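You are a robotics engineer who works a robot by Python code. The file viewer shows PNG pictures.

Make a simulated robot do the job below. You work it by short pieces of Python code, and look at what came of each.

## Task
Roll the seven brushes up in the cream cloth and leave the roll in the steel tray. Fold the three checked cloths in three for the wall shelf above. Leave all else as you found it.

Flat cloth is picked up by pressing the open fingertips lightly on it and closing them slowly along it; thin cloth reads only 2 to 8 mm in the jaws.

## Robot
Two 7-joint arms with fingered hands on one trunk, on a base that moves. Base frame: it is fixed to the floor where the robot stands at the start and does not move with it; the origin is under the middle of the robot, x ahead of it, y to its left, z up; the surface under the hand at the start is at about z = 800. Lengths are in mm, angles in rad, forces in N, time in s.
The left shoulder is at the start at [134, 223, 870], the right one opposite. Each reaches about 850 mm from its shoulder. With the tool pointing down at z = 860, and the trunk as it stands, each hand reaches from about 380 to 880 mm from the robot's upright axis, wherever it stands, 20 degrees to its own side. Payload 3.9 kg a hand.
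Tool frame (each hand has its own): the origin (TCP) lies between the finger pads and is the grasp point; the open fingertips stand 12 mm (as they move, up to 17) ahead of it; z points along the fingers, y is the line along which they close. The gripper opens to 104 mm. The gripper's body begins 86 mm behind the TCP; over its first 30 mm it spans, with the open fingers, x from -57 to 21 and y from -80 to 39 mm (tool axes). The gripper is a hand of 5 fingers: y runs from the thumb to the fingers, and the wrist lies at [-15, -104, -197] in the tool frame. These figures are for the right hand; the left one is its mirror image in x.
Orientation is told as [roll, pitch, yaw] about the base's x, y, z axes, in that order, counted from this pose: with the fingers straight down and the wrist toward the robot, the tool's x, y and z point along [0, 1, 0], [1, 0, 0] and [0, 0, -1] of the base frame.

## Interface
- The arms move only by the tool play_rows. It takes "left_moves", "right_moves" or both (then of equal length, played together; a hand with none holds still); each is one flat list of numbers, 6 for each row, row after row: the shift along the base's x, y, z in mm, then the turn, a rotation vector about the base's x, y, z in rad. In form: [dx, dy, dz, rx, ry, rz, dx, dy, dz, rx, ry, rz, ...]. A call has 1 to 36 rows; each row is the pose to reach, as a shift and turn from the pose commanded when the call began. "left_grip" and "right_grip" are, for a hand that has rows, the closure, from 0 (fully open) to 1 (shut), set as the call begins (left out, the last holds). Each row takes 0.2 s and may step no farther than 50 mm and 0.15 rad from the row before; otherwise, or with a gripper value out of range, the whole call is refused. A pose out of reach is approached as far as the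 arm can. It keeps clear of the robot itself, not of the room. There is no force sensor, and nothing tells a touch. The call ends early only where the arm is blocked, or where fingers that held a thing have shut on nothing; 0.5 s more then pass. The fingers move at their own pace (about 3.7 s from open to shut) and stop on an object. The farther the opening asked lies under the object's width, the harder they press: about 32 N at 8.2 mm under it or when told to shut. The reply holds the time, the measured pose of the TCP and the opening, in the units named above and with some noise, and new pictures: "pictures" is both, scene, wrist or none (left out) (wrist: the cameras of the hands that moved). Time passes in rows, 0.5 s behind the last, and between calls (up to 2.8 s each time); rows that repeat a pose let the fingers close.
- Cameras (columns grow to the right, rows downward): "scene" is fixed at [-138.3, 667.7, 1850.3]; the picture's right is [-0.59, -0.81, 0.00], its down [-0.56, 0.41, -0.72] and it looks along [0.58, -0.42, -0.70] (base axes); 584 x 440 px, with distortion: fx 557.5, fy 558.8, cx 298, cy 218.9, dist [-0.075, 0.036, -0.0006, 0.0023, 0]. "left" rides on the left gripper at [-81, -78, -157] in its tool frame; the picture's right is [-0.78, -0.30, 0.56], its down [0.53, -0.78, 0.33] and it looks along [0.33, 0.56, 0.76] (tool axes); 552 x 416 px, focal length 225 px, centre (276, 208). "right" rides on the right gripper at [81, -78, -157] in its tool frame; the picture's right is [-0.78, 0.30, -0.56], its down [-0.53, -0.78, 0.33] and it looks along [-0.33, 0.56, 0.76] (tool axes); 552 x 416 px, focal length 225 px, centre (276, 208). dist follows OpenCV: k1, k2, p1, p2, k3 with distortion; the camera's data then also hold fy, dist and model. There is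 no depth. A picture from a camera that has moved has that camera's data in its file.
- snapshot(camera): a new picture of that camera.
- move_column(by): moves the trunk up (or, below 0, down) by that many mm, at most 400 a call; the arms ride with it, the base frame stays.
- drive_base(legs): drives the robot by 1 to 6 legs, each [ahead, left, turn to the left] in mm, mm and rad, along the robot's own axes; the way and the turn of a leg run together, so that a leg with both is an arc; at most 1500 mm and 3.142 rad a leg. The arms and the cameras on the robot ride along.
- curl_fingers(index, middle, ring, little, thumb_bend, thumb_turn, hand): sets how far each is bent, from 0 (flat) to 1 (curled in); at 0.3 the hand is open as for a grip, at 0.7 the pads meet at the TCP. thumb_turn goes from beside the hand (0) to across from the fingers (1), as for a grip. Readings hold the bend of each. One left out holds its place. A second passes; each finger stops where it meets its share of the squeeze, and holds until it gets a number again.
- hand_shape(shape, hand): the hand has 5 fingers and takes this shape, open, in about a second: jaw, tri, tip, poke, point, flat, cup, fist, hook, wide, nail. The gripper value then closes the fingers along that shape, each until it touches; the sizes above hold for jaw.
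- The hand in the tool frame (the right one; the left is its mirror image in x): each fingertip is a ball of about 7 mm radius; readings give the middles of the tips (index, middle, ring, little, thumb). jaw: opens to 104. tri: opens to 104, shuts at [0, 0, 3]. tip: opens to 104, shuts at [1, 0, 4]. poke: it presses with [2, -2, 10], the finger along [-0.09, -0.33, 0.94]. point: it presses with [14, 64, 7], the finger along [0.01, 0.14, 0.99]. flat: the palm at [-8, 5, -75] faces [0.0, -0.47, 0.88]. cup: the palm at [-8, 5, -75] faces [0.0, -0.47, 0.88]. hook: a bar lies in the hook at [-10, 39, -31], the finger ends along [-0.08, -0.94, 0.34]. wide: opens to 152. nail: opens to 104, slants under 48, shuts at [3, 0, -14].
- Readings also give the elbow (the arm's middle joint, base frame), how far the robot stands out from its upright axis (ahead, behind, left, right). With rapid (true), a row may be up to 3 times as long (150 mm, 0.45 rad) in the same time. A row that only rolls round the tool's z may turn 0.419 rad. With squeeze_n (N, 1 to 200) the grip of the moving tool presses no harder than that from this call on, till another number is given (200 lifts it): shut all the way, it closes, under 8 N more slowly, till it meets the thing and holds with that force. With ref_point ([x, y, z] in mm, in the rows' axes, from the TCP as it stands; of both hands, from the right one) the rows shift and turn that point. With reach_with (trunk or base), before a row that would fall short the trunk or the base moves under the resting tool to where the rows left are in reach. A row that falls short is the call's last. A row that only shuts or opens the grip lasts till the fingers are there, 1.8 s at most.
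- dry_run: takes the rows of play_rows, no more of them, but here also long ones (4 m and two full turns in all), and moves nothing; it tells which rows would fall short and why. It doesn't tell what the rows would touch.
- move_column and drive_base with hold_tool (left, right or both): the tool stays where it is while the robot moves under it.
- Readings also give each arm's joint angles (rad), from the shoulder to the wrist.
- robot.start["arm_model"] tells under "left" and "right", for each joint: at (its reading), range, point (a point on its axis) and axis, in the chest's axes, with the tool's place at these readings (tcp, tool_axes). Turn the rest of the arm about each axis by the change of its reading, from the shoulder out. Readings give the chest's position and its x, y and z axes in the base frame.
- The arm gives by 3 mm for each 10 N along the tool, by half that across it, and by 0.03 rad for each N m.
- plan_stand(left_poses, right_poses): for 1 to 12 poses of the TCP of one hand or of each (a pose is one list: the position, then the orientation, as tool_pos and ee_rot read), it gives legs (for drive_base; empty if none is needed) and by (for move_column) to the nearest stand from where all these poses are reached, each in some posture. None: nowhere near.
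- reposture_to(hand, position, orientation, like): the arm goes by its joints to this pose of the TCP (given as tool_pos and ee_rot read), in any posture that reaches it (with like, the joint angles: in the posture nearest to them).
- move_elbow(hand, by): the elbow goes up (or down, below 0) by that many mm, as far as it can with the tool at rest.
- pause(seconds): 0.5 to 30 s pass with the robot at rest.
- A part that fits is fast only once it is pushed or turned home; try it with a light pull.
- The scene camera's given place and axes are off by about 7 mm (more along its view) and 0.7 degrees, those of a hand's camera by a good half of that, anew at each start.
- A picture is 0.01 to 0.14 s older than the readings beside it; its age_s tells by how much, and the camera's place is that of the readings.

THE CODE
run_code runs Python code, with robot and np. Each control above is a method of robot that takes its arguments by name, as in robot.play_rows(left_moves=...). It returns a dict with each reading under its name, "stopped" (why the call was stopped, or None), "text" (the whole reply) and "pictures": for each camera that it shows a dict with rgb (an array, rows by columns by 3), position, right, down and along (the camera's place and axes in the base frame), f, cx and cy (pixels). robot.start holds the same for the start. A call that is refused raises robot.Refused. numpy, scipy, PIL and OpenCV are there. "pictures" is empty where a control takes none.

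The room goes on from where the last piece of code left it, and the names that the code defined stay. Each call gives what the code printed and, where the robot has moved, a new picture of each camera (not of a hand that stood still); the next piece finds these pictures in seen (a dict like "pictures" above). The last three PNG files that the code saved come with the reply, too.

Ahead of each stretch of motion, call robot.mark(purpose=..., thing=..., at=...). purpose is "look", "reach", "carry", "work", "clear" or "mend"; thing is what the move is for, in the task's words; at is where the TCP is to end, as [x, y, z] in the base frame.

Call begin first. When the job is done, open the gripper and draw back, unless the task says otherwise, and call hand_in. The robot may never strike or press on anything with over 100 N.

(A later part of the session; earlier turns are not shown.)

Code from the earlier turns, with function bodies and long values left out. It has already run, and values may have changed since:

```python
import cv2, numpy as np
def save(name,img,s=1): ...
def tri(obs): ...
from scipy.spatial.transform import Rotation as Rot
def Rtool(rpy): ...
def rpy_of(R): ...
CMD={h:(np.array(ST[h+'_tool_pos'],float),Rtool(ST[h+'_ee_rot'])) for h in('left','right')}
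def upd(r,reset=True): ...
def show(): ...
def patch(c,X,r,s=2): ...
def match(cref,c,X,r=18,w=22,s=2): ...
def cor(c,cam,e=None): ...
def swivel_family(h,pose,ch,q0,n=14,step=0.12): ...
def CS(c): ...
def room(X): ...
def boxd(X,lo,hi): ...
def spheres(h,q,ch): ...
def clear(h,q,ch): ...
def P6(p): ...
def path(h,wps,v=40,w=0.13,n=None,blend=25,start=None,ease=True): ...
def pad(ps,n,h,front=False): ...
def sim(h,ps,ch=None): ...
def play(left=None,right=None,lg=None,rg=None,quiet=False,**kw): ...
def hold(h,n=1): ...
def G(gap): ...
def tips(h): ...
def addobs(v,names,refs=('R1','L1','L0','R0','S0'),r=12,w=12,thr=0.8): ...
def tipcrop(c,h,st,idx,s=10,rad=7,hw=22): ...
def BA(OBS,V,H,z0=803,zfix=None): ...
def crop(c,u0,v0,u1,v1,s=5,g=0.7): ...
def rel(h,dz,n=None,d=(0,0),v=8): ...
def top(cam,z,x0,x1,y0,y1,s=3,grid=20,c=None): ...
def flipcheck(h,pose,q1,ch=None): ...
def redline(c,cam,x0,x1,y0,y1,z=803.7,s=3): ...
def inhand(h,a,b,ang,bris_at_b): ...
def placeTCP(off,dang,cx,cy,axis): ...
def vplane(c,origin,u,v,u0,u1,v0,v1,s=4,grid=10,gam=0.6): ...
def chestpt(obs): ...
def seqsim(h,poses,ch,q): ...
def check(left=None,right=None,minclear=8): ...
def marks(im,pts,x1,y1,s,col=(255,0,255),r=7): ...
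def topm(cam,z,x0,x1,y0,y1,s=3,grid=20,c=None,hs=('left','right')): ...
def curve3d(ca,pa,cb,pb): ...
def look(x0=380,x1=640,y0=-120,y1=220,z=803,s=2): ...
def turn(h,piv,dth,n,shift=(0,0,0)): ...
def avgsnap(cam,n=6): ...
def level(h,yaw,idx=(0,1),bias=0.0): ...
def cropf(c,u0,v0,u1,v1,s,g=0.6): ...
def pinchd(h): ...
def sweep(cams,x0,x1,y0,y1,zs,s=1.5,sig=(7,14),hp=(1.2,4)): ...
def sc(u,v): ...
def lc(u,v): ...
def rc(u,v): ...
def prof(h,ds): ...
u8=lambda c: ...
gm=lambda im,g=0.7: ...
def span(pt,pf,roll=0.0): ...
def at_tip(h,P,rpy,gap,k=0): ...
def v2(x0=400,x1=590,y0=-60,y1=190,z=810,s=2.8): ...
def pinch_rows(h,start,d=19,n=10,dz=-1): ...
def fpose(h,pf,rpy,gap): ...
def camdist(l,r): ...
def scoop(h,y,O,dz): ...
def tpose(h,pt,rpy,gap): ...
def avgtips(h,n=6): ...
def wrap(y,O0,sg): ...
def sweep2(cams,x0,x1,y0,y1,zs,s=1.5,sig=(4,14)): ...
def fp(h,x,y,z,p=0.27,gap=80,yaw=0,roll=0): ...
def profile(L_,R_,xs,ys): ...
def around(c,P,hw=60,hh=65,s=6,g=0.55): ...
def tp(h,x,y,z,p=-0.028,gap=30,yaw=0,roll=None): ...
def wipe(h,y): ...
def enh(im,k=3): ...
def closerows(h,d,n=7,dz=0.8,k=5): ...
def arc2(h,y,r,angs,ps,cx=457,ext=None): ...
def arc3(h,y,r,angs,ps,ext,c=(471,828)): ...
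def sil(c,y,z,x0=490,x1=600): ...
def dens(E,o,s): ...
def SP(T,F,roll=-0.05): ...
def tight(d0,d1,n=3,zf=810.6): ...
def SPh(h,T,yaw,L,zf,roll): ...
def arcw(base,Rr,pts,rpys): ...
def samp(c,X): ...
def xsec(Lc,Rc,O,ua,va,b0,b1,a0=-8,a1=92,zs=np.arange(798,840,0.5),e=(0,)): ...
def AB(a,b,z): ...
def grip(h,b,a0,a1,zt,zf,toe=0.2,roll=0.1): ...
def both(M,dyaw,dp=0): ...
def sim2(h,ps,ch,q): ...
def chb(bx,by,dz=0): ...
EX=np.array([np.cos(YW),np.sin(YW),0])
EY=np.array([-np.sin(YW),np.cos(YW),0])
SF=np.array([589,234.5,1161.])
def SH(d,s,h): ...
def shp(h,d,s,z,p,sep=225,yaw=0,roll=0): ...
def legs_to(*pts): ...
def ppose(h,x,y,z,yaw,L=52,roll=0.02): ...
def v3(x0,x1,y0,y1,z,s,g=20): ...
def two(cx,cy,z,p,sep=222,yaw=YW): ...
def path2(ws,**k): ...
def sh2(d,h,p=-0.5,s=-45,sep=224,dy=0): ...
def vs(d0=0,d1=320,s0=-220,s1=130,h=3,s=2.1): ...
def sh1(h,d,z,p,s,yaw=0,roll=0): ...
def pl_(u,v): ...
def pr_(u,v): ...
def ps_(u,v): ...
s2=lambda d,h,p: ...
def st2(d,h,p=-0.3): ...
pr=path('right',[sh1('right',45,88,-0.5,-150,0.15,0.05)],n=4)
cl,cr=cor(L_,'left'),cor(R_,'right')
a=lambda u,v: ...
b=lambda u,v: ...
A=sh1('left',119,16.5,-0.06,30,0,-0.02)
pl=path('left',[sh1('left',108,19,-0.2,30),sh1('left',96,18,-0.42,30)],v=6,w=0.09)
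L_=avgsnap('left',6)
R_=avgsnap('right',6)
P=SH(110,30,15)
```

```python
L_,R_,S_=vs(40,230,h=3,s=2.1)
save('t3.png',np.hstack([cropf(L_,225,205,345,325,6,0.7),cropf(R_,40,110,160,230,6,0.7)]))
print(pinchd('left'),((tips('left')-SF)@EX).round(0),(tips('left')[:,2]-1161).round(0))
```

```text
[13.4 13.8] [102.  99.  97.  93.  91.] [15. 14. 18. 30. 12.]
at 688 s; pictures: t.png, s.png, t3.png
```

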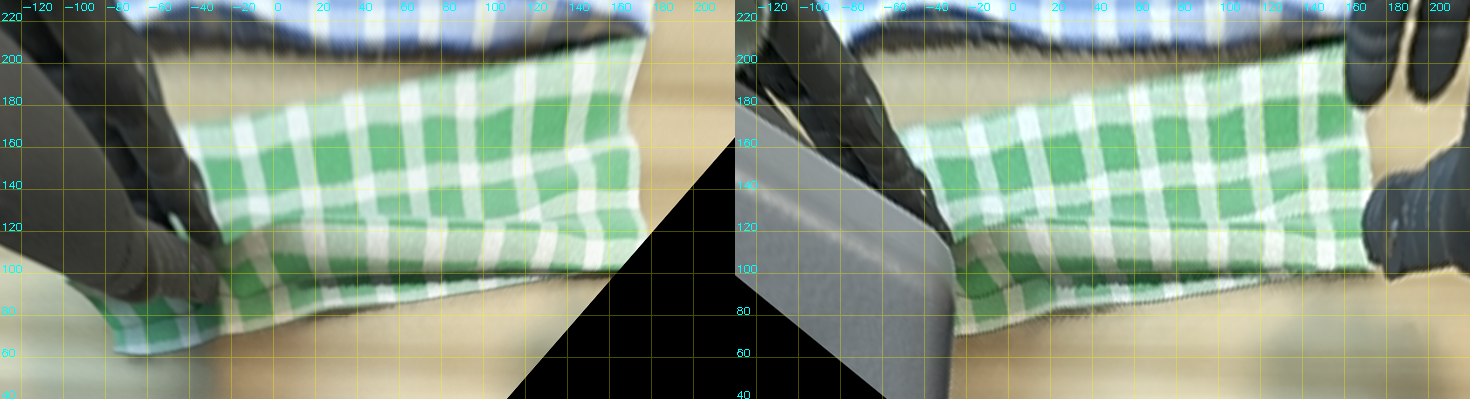

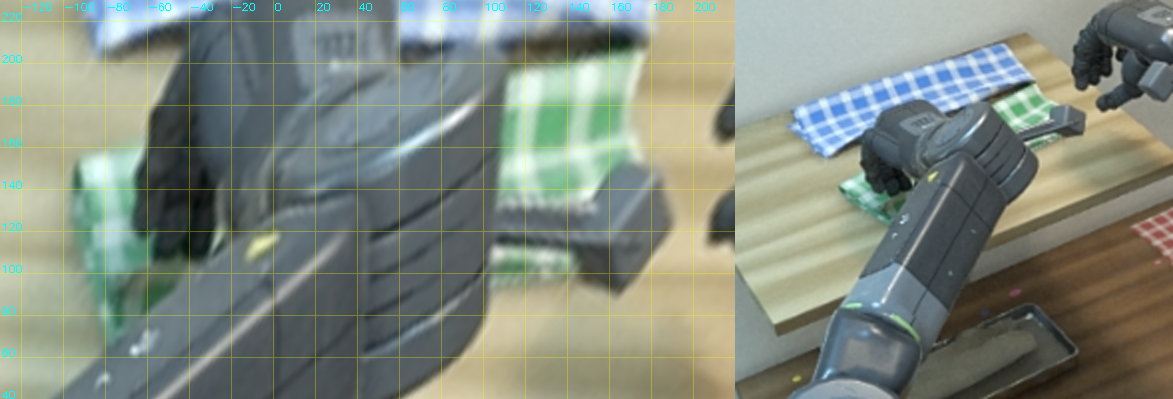

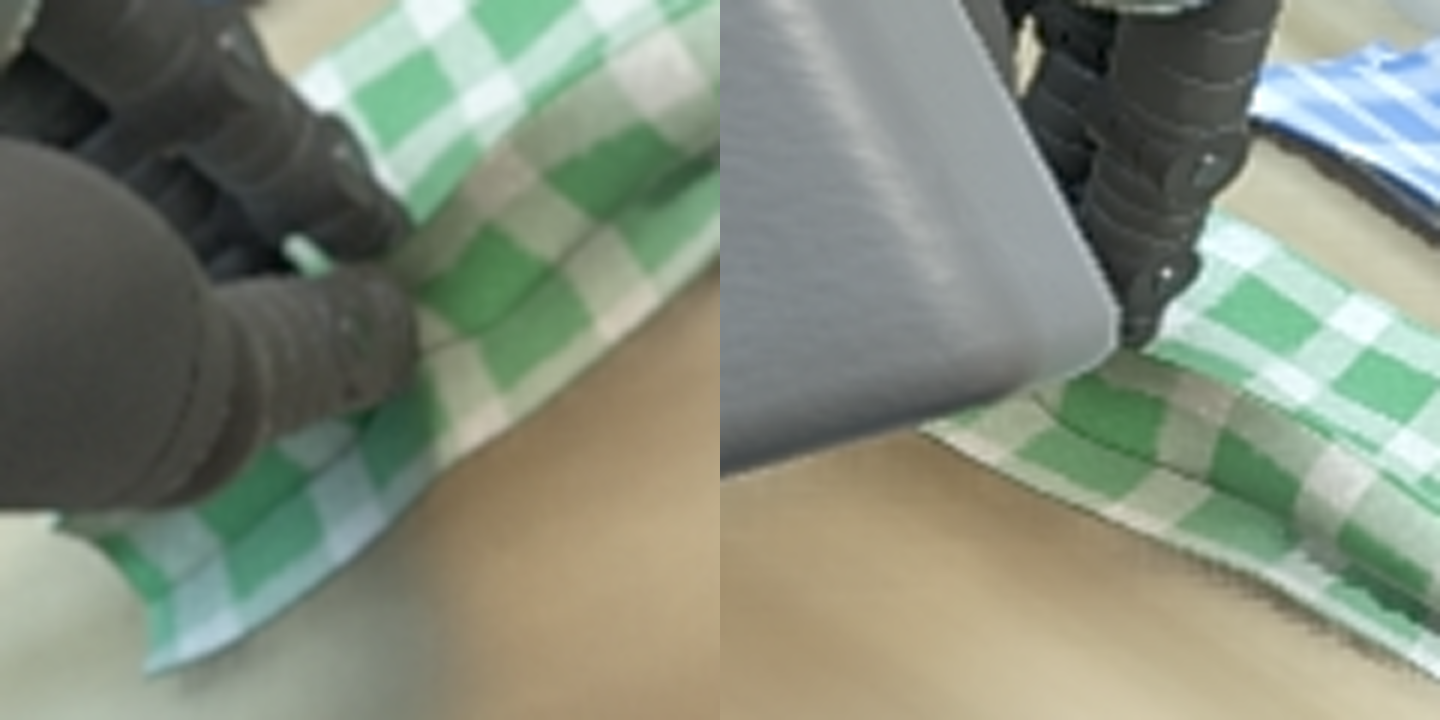

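```python
pl=path('left',[sh1('left',110,17.5,-0.3,29),sh1('left',125,17,-0.22,28)],v=7,w=0.09)
robot.mark(purpose='mend',thing='green checked cloth',at=pl[-1][0].round().tolist())
play(pl,None,quiet=True)
ds=[(0,0,0.5),(0,0,2),(0,0,4),(0,0,8),(0,0,16),(-3,2,32),(-18,8,52),(-42,16,66),(-62,22,72)]
robot.mark(purpose='clear',thing='green checked cloth',at=(CMD['left'][0]+ds[-1]).round().tolist())
play(prof('left',ds),None,lg=G(30))
L_,R_,S_=vs(60,330,h=8,s=2.1)
save('t3.png',np.hstack([cropf(L_,200,0,552,356,2.1,1.1),cropf(R_,0,60,352,416,2.1,1.1)]))
```

```text
t 693.1 stopped None base [53.7, 115.2, 0.014] chest [38.7, 114.5, 1167.1] pitch 0.05 trav [-278.0, 114.0]
  left [653.2, 277.2, 1250.1] [-0.002, -0.22, -0.058] gap 30.7 jaw q [2.2, 0.6, -1.64, 1.42, 1.4, -1.27, 0.81] el [310.0, 507.0, 1315.0]
  right [626.2, 82.1, 1248.4] [0.051, -0.496, 0.096] gap 12.8 jaw q [1.87, 0.44, -1.23, 1.71, 0.83, -1.47, 1.12] el [372.0, -229.0, 1245.0]
at 693 s; pictures: scene, left, t.png, s.png, t3.png
```

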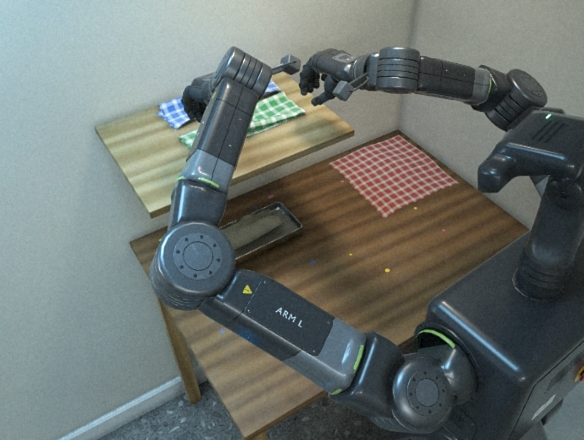

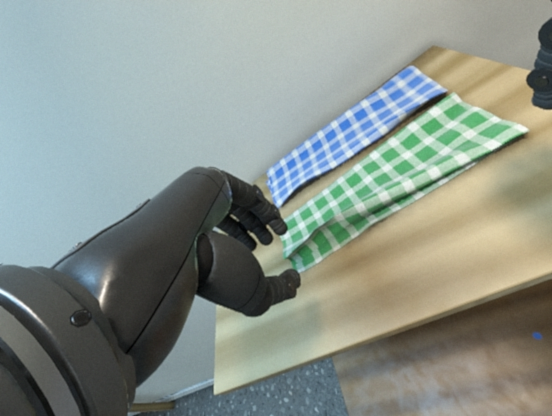

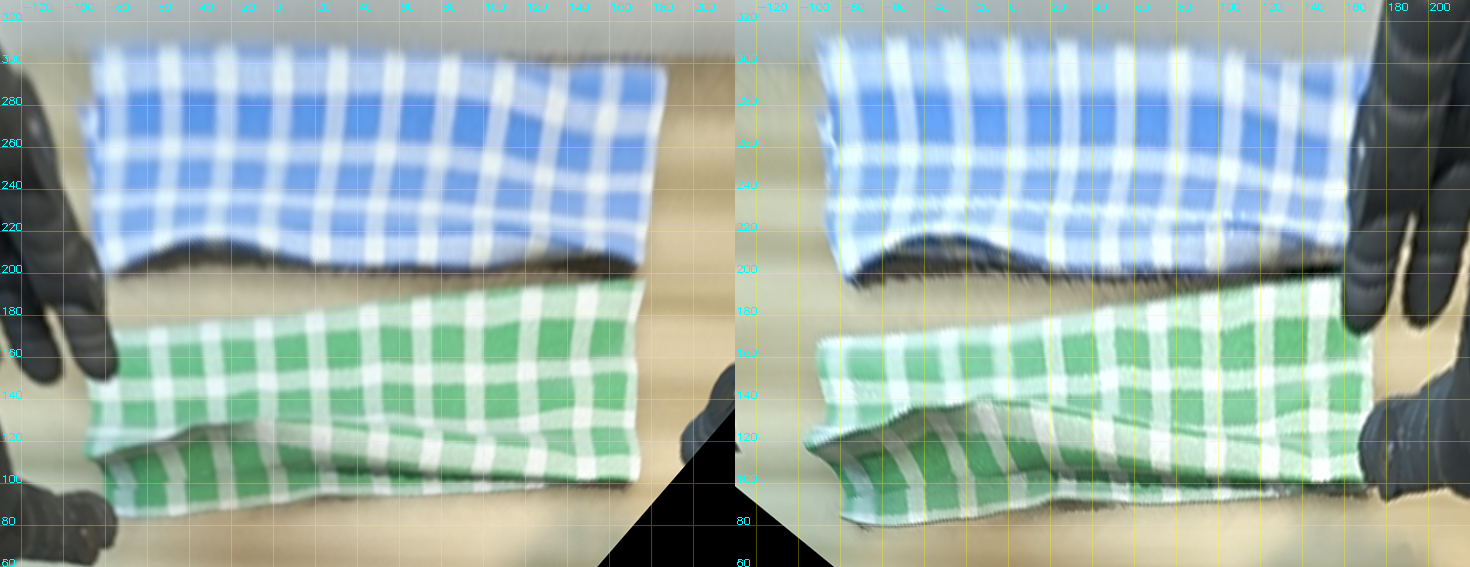

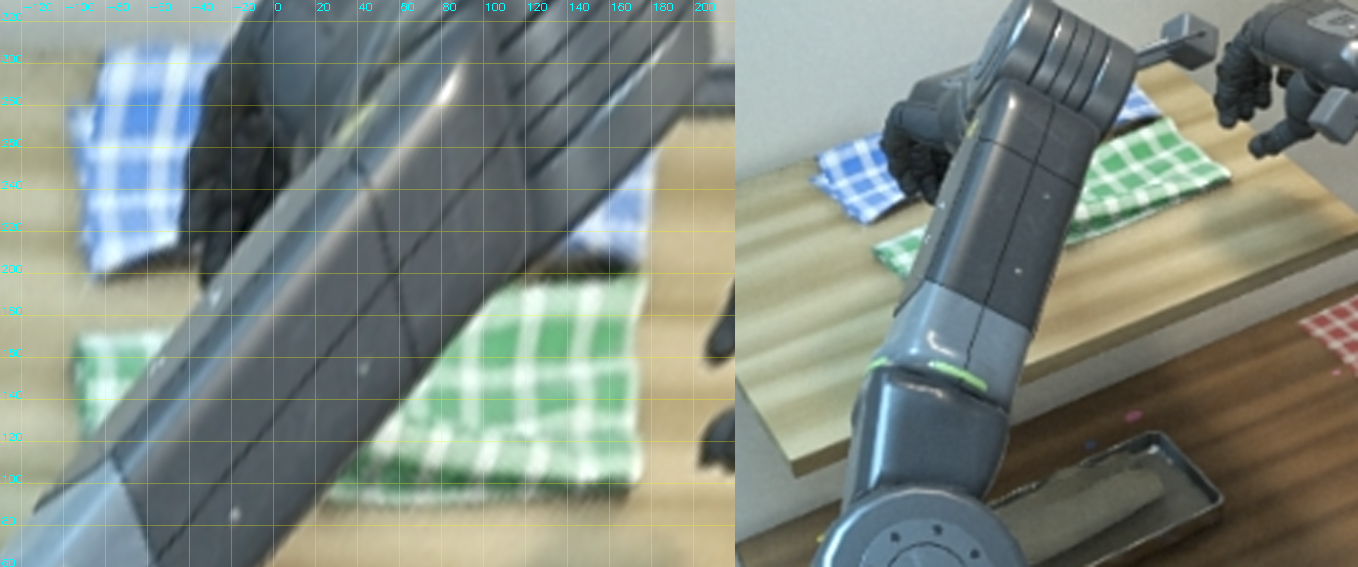

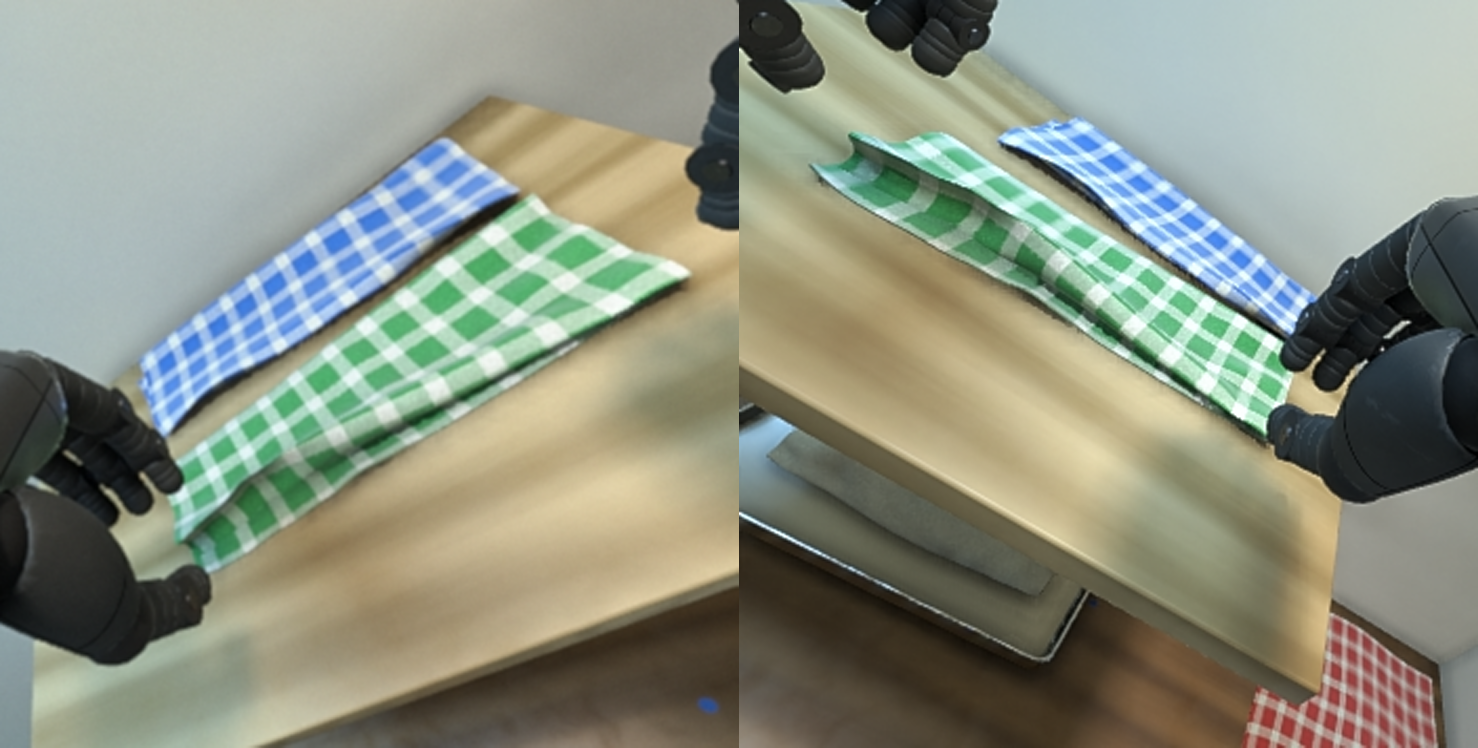

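```python
def lsp(d,ht,hf,s=52,L=44):
    (P,R),g=span(SH(d,s,ht),SH(d+L,s,hf),roll=-0.02);return (P,R)
pl=path('left',[lsp(93,36,42),lsp(94,7,12),lsp(111,7,12),lsp(111,36,42),sh1('left',60,80,-0.35,55)],v=[20,10,6,14,26])
robot.mark(purpose='work',thing='green checked cloth',at=lsp(111,7,12)[0].round().tolist())
if check(pl,None): play(pl,None)
L_,R_,S_=vs(60,330,h=8,s=2.1)
save('t3.png',np.hstack([cropf(L_,200,0,552,356,2.1,1.1),cropf(R_,0,60,352,416,2.1,1.1)]))
```

```text
left 17 {'clear': (50, 'shelf', 'knuck'), 'err': np.float64(0.3), 'margin': np.float64(0.75), 'q': [2.19, 0.69, -1.67, 1.58, 1.26, -1.17, 0.93], 'el': [298.0, 531.0, 1305.0]}
['every row is in reach']
t 697.0 stopped None base [53.7, 115.2, 0.014] chest [38.5, 114.6, 1168.0] pitch 0.049 trav [-278.0, 114.0]
  left [652.1, 285.9, 1240.6] [0.003, -0.347, -0.061] gap 28.8 jaw q [2.18, 0.69, -1.66, 1.59, 1.24, -1.18, 0.93] el [298.0, 532.0, 1302.0]
  right [626.5, 82.0, 1248.1] [0.051, -0.496, 0.096] gap 12.8 jaw q [1.87, 0.44, -1.23, 1.71, 0.83, -1.46, 1.12] el [372.0, -229.0, 1245.0]
at 697 s; pictures: scene, left, t.png, s.png, t3.png
```

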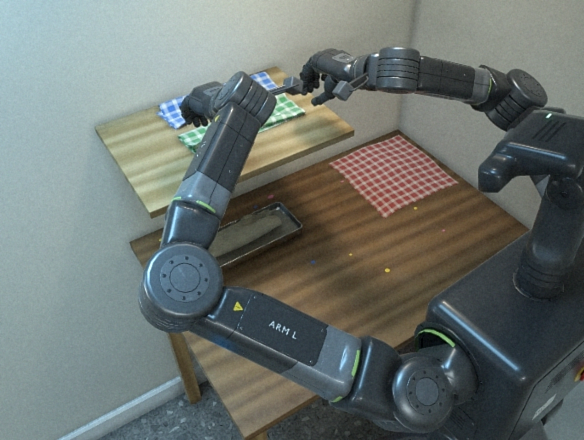

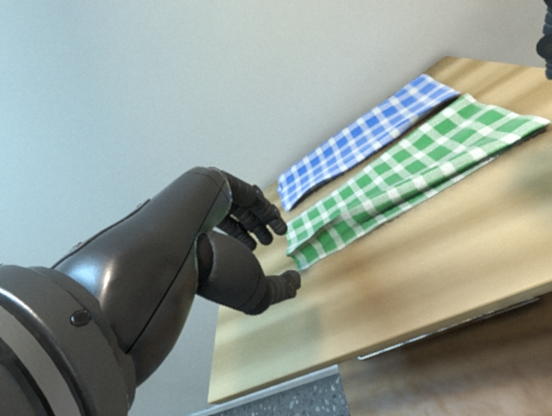

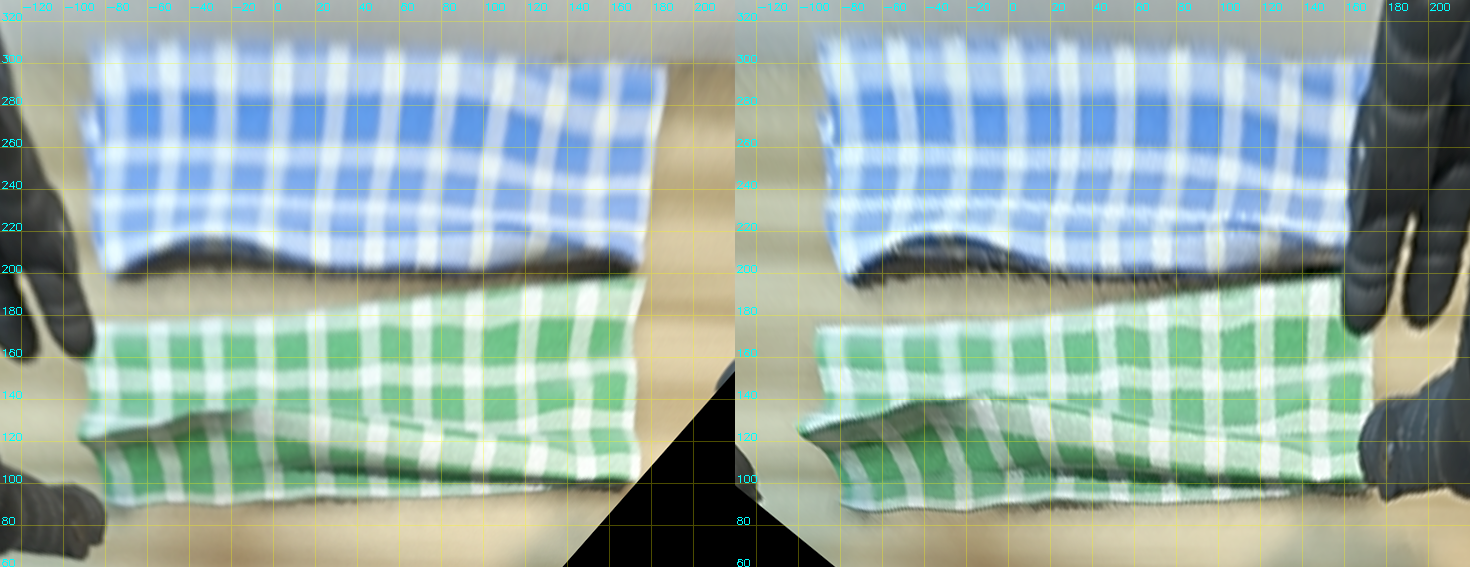

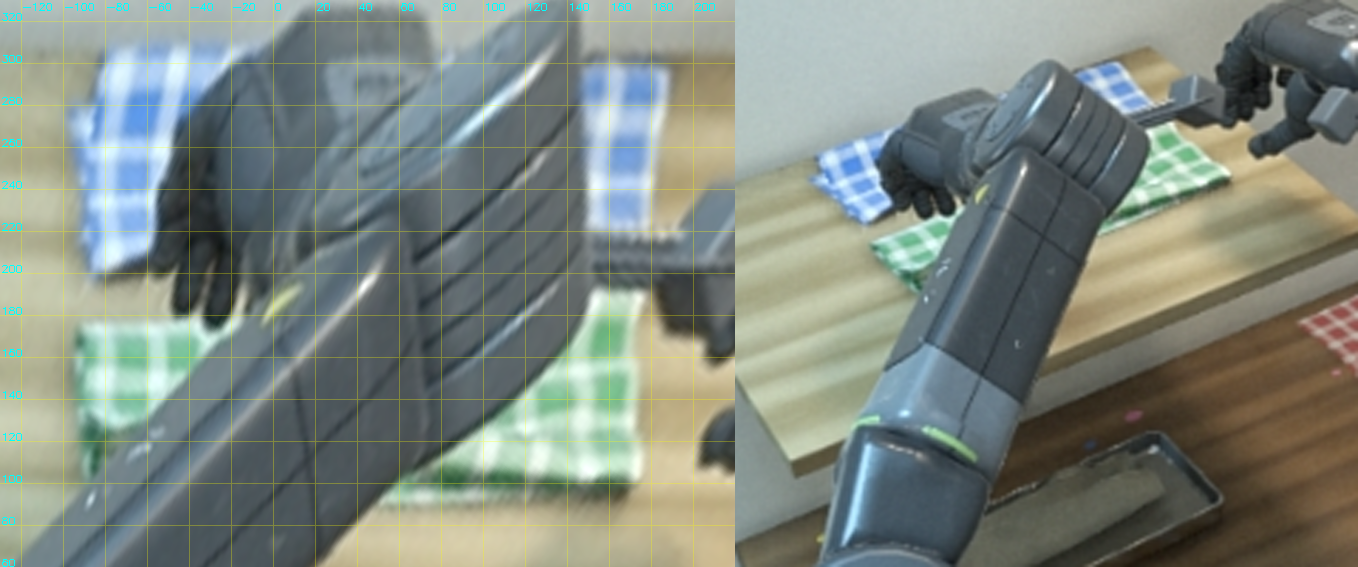

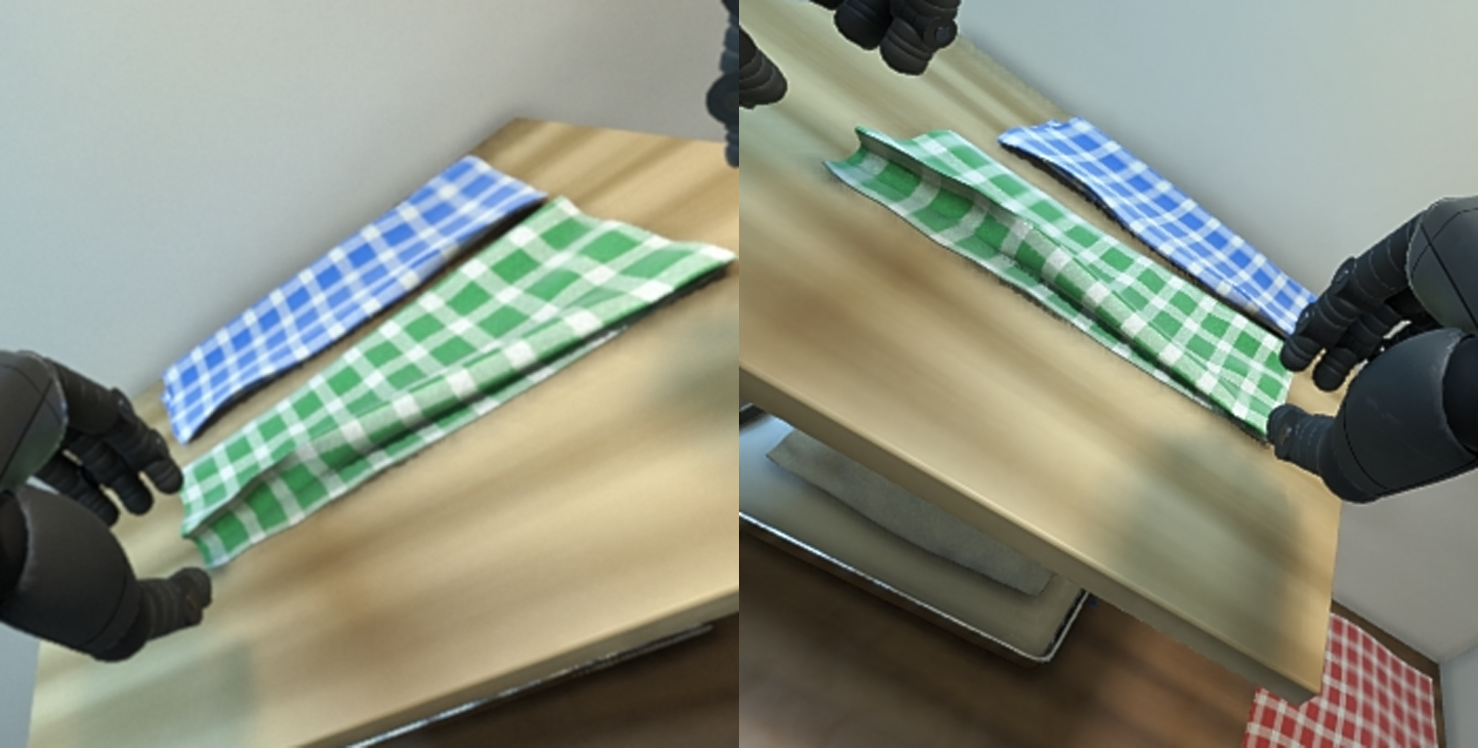

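```python
robot.mark(purpose='reach',thing='red checked cloth',at=[670,-176,840])
r=robot.drive_base(legs=legs_to((0,122)));upd(r);show()
R0,g=span([622,-172,838],[724,-180,838],roll=0.02);print(R0[0],rpy_of(R0[1]),g)
pl=path('left',[[530,330,1225,0,-0.35,-0.06],[495,390,1130,0,-0.3,-0.03],[480,480,900,0,-0.05,0]],v=44)
pr=path('right',[[520,55,1230,0.03,-0.48,0.03],[505,20,1170,0,-0.42,-0.03],[530,-40,1030,0,-0.25,-0.08],(R0[0]+[-35,20,45],Rtool([0.02,-0.06,-0.1])),R0],v=[44,44,44,44,25])
print(camdist(pad(pl,len(pr),'left'),pr));ok=check(pl,pr)
```

```text
t 698.7 stopped None base [-3.3, 121.1, 0.003] chest [-16.2, 121.2, 1168.0] pitch 0.048 trav [-279.0, 113.0]
  left [598.1, 292.4, 1240.4] [-0.002, -0.352, -0.059] gap 28.8 jaw q [2.17, 0.69, -1.66, 1.6, 1.24, -1.18, 0.93] el [244.0, 540.0, 1301.0]
  right [572.5, 88.6, 1248.3] [0.051, -0.496, 0.096] gap 12.8 jaw q [1.87, 0.44, -1.23, 1.71, 0.83, -1.46, 1.12] el [319.0, -222.0, 1245.0]
[ 672.95447251 -176.06062148  841.19910179] [ 0.02       -0.01270539 -0.07827114] 88.3132444994293
98.61423802944825
left 17 {'clear': (74, 'shelf', 'knuck'), 'err': np.float64(0.0), 'margin': np.float64(0.39), 'q': [1.77, 1.31, -1.98, 1.96, 0.94, -0.81, 0.94], 'el': [121.0, 656.0, 1170.0]}
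right 17 {'clear': (13, 'side', 'elbow'), 'err': np.float64(0.0), 'margin': np.float64(0.32), 'q': [1.33, 0.67, -1.46, 1.08, 1.03, -0.84, 0.68], 'el': [285.0, -289.0, 1089.0]}
['every row is in reach']
at 699 s; pictures: scene, right, left
```

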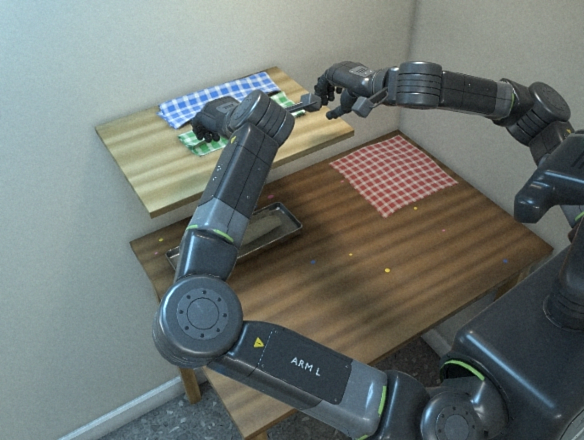

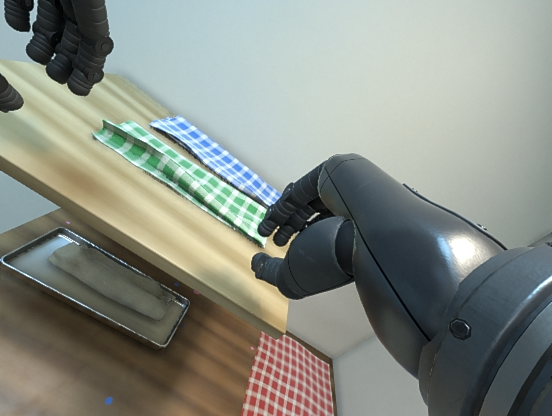

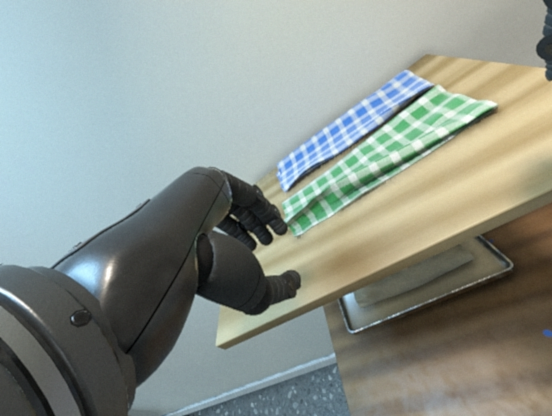

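```python
pr=path('right',[[520,60,1230,0.03,-0.48,0.0],[505,35,1170,0,-0.42,-0.1],[545,0,1020,0,-0.27,-0.22],[650,-115,890,0.02,-0.08,-0.22],R0],v=[44,44,44,44,28])
if check(pl,pr): play(pl,pr,lg=G(38),rg=G(88))
R_=avgsnap('right',4);S_=avgsnap('scene',4)
save('t.png',np.hstack([gm(topm('right',802,540,900,-460,-100,2,40,c=u8(R_))),gm(topm('scene',802,540,900,-460,-100,2,40,c=u8(S_)))]))
```

```text
left 17 {'clear': (74, 'shelf', 'knuck'), 'err': np.float64(0.0), 'margin': np.float64(0.39), 'q': [1.77, 1.31, -1.98, 1.96, 0.94, -0.81, 0.94], 'el': [121.0, 656.0, 1170.0]}
right 17 {'clear': (16, 'shelf', 'knuck'), 'err': np.float64(0.1), 'margin': np.float64(0.24), 'q': [1.35, 0.68, -1.49, 1.08, 1.04, -0.83, 0.68], 'el': [285.0, -289.0, 1092.0]}
['every row is in reach']
t 702.4 stopped None base [-3.0, 121.1, 0.003] chest [-15.8, 121.1, 1169.0] pitch 0.048 trav [-279.0, 113.0]
  left [479.6, 479.8, 900.1] [0.002, -0.051, 0.0] gap 35.2 jaw q [1.76, 1.31, -1.98, 1.97, 0.92, -0.81, 0.96] el [121.0, 656.0, 1170.0]
  right [672.9, -176.3, 841.0] [0.021, -0.012, -0.079] gap 90.2 jaw q [1.34, 0.68, -1.48, 1.08, 1.03, -0.82, 0.68] el [284.0, -290.0, 1091.0]
at 702 s; pictures: scene, right, left, t.png
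```

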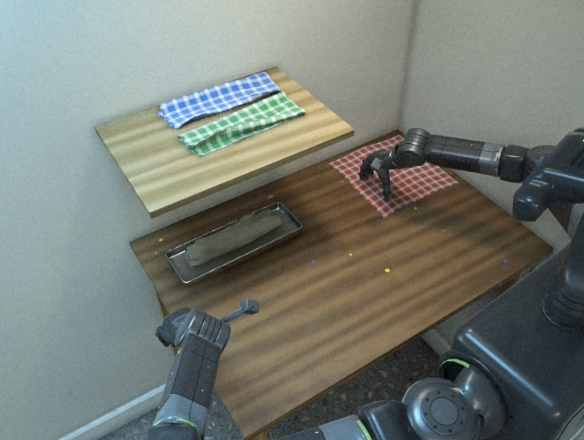

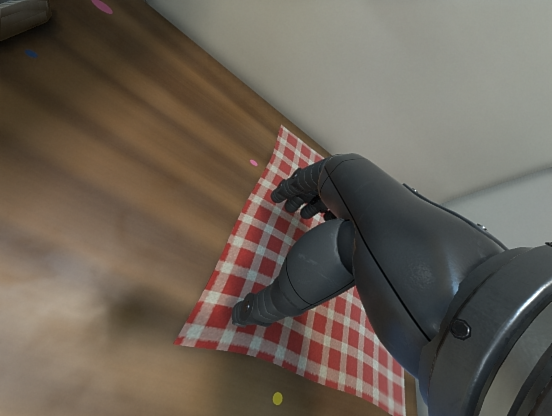

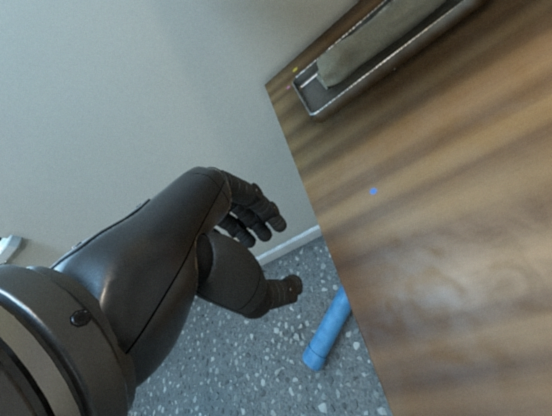

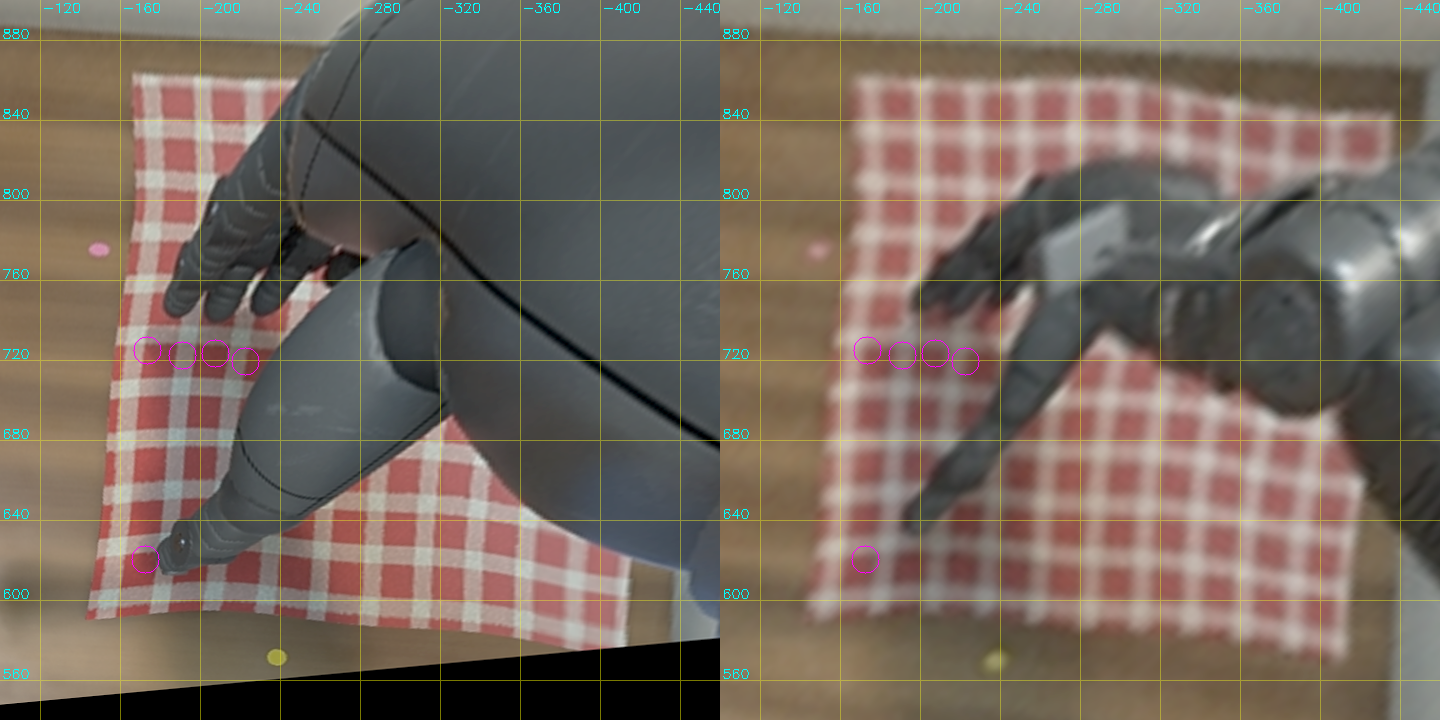

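```python
B1,g=span([626,-172,806],[728,-181,806],roll=0.02)
R3=Rot.from_euler('z',0.02).as_matrix()@B1[1]
B2=(B1[0]+[-185,175,0],B1[1]);B2b=(B1[0]+[-212,245,0],R3);B3=(B1[0]+[-208,440,0],R3)
p1=path('right',[B1],v=14);p2=path('right',[B2,B2b,B3],v=28,start=B1)
robot.mark(purpose='carry',thing='red checked cloth',at=B3[0].round().tolist())
print(camdist(pad([],len(p2),'left'),p2))
if check(None,p1+p2):
    play(None,p1+p2);print(tips('right').round(1))
R_=avgsnap('right',4);S_=avgsnap('scene',4);L_=avgsnap('left',4)
save('t.png',np.hstack([gm(topm('right',802,320,700,-40,340,1.9,40,c=u8(R_))),gm(topm('scene',802,320,700,-40,340,1.9,40,c=u8(S_)))]))
```

```text
100.84042841764816
right 26 {'clear': (41, 'side', 'elbow'), 'err': np.float64(0.2), 'margin': np.float64(0.3), 'q': [1.18, -0.1, -1.57, 1.37, 0.48, -1.51, 1.6], 'el': [318.0, -48.0, 1026.0]}
['every row is in reach']
t 708.0 stopped None base [-3.0, 121.1, 0.003] chest [-16.5, 123.3, 1167.6] pitch 0.048 trav [-279.0, 113.0]
  left [479.2, 480.4, 900.3] [0.0, -0.051, 0.0] gap 35.2 jaw q [1.76, 1.31, -1.98, 1.97, 0.92, -0.81, 0.96] el [122.0, 656.0, 1169.0]
  right [469.0, 263.2, 812.1] [0.016, -0.01, -0.07] gap 89.9 jaw q [1.17, -0.09, -1.55, 1.38, 0.46, -1.52, 1.58] el [317.0, -49.0, 1022.0]
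[[520.8 266.4 809. ]
 [518.6 248.7 808.6]
 [518.8 233.6 812.1]
 [516.1 216.8 828.8]
 [416.6 266.9 808.3]]
at 708 s; pictures: scene, right, t.png
```

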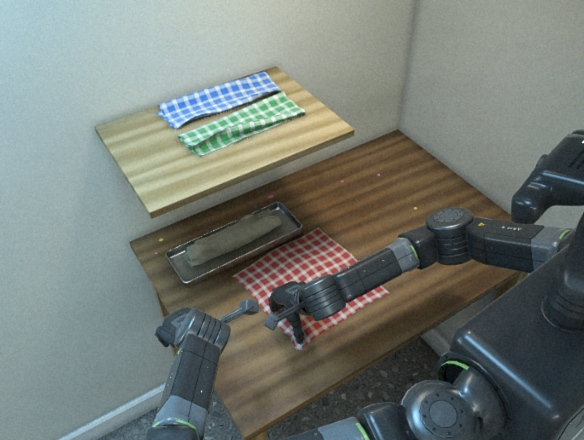

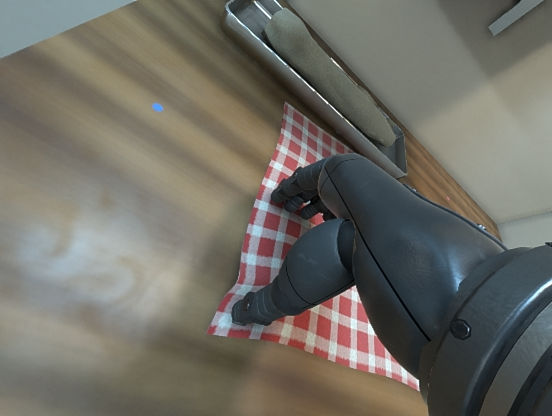

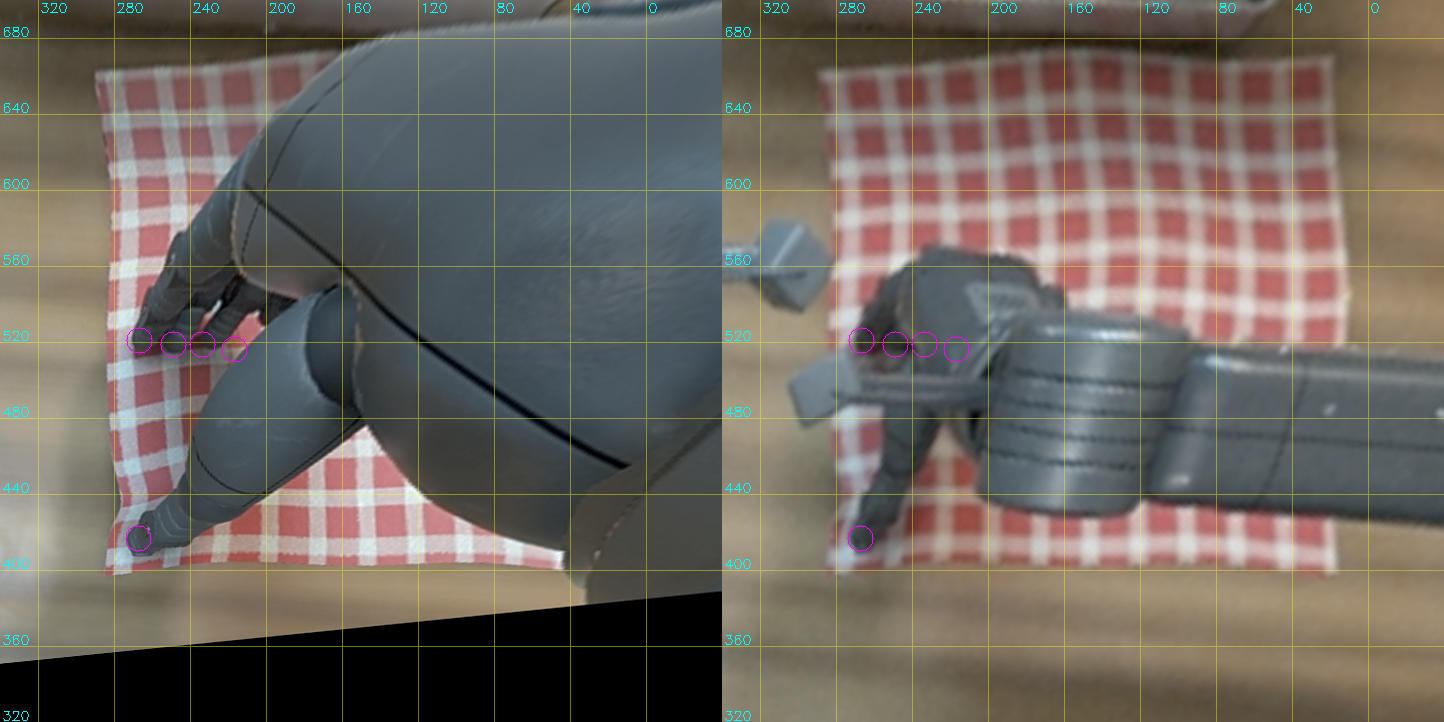

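```python
YR=0.0
PL=ppose('left',486,261,826,YR);PR=ppose('right',486,35,826,YR)
pr=path('right',[(CMD['right'][0]+[0,-4,26],CMD['right'][1]),(PR[0]+[0,30,14],PR[1]),PR],v=[16,42,20])
pl=path('left',[(CMD['left'][0]+[0,-12,-4],CMD['left'][1]),(PL[0]+[0,30,14],PL[1]),PL],v=[5,42,20],n=len(pr))
print(camdist(pl,pr))
robot.mark(purpose='reach',thing='red checked cloth',at=PR[0].round().tolist())
if check(pl,pr):
    play(pl[:2],pr[:2],quiet=True);play(pl[2:],pr[2:],lg=G(38),rg=G(38))
L_,R_,S_=v3(370,690,-15,315,802,2.2)
```

```text
70.4399717285583
left 10 {'clear': (64, 'table', 'knuck'), 'err': np.float64(0.2), 'margin': np.float64(0.49), 'q': [1.53, 0.7, -1.93, 1.95, 0.62, -1.11, 1.59], 'el': [279.0, 546.0, 1132.0]}
right 10 {'clear': (52, 'table', 'knuck'), 'err': np.float64(0.3), 'margin': np.float64(0.31), 'q': [1.19, 0.61, -1.51, 1.91, 0.52, -1.35, 1.41], 'el': [281.0, -270.0, 1048.0]}
['every row is in reach']
t 711.6 stopped None base [-3.0, 121.1, 0.003] chest [-15.5, 120.8, 1167.7] pitch 0.049 trav [-279.0, 113.0]
  left [486.1, 260.8, 829.2] [-0.021, -0.033, 0.0] gap 35.2 jaw q [1.52, 0.71, -1.92, 1.96, 0.6, -1.11, 1.6] el [278.0, 545.0, 1129.0]
  right [485.8, 34.7, 829.3] [0.019, -0.023, -0.005] gap 39.0 jaw q [1.2, 0.61, -1.52, 1.92, 0.52, -1.35, 1.43] el [282.0, -271.0, 1049.0]
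at 712 s; pictures: scene, right, left, t.png
```

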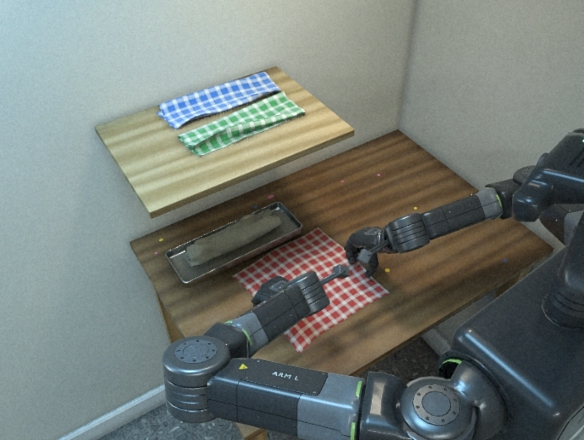

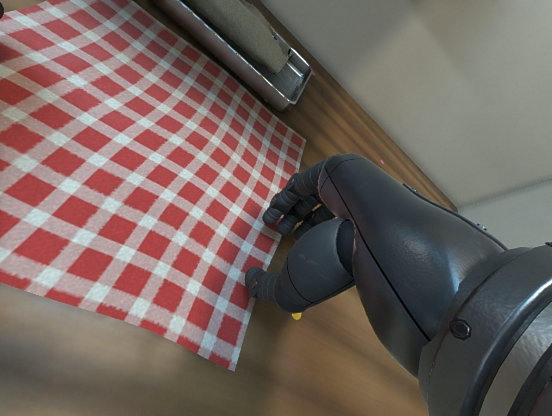

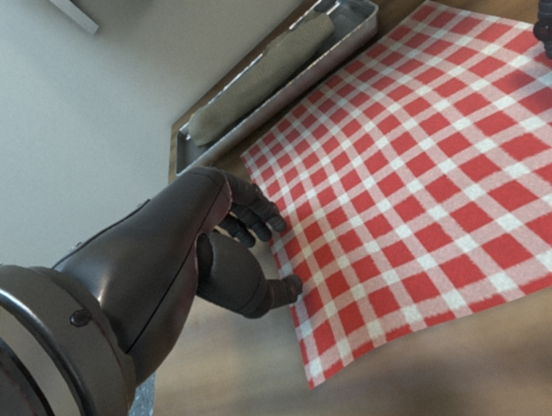

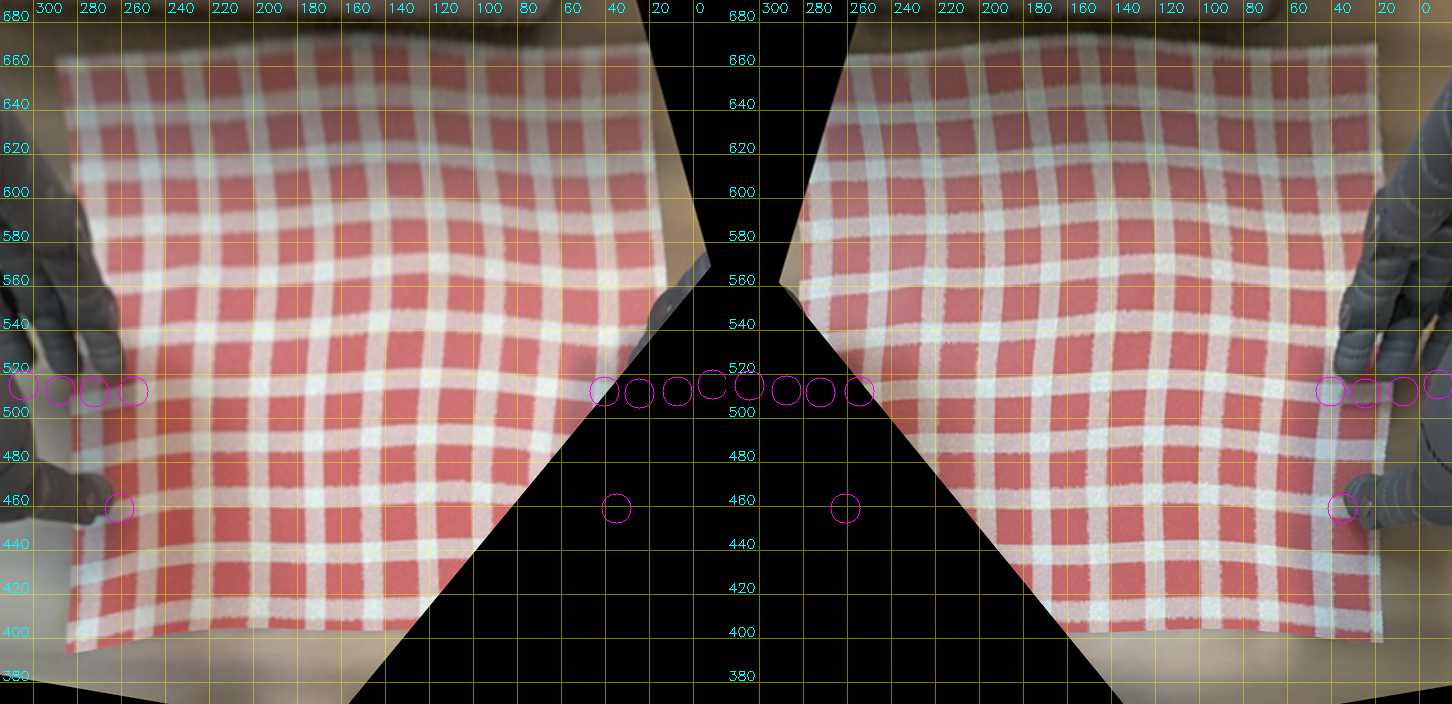

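```python
PL=ppose('left',484.5,261,806,YR);PR=ppose('right',487,36,806,YR)
play(path('left',[PL],n=3),path('right',[PR],n=3),quiet=True)
print(tips('left').round(1)[[0,1,4]],tips('right').round(1)[[0,1,4]])
robot.mark(purpose='work',thing='red checked cloth',at=(PR[0]+[17,0,0]).round().tolist())
play(closerows('left',17,9,dz=0.3,k=7),closerows('right',17,9,dz=0.3,k=7),lg=1,rg=1,squeeze_n=13)
print(pinchd('left'),pinchd('right'))
L_,R_,S_=v3(370,690,-15,315,802,2.2)
```

```text
[[510.  253.9 809.1]
 [509.7 271.5 809.3]
 [458.  261.5 809.5]] [[512.5  41.1 809.5]
 [511.5  25.2 809.4]
 [459.5  35.6 809.4]]
t 715.0 stopped None base [-3.0, 121.1, 0.003] chest [-17.3, 120.8, 1167.7] pitch 0.047 trav [-279.0, 113.0]
  left [501.4, 259.9, 813.6] [-0.019, -0.03, -0.002] gap 0.0 jaw q [1.48, 0.68, -1.91, 1.86, 0.59, -1.06, 1.57] el [282.0, 537.0, 1119.0]
  right [503.9, 36.7, 813.6] [0.023, -0.026, -0.003] gap 0.0 jaw q [1.18, 0.58, -1.52, 1.82, 0.5, -1.28, 1.4] el [284.0, -263.0, 1041.0]
[15.1 16.2] [14.1 16.6]
at 715 s; pictures: scene, right, left, t.png
```

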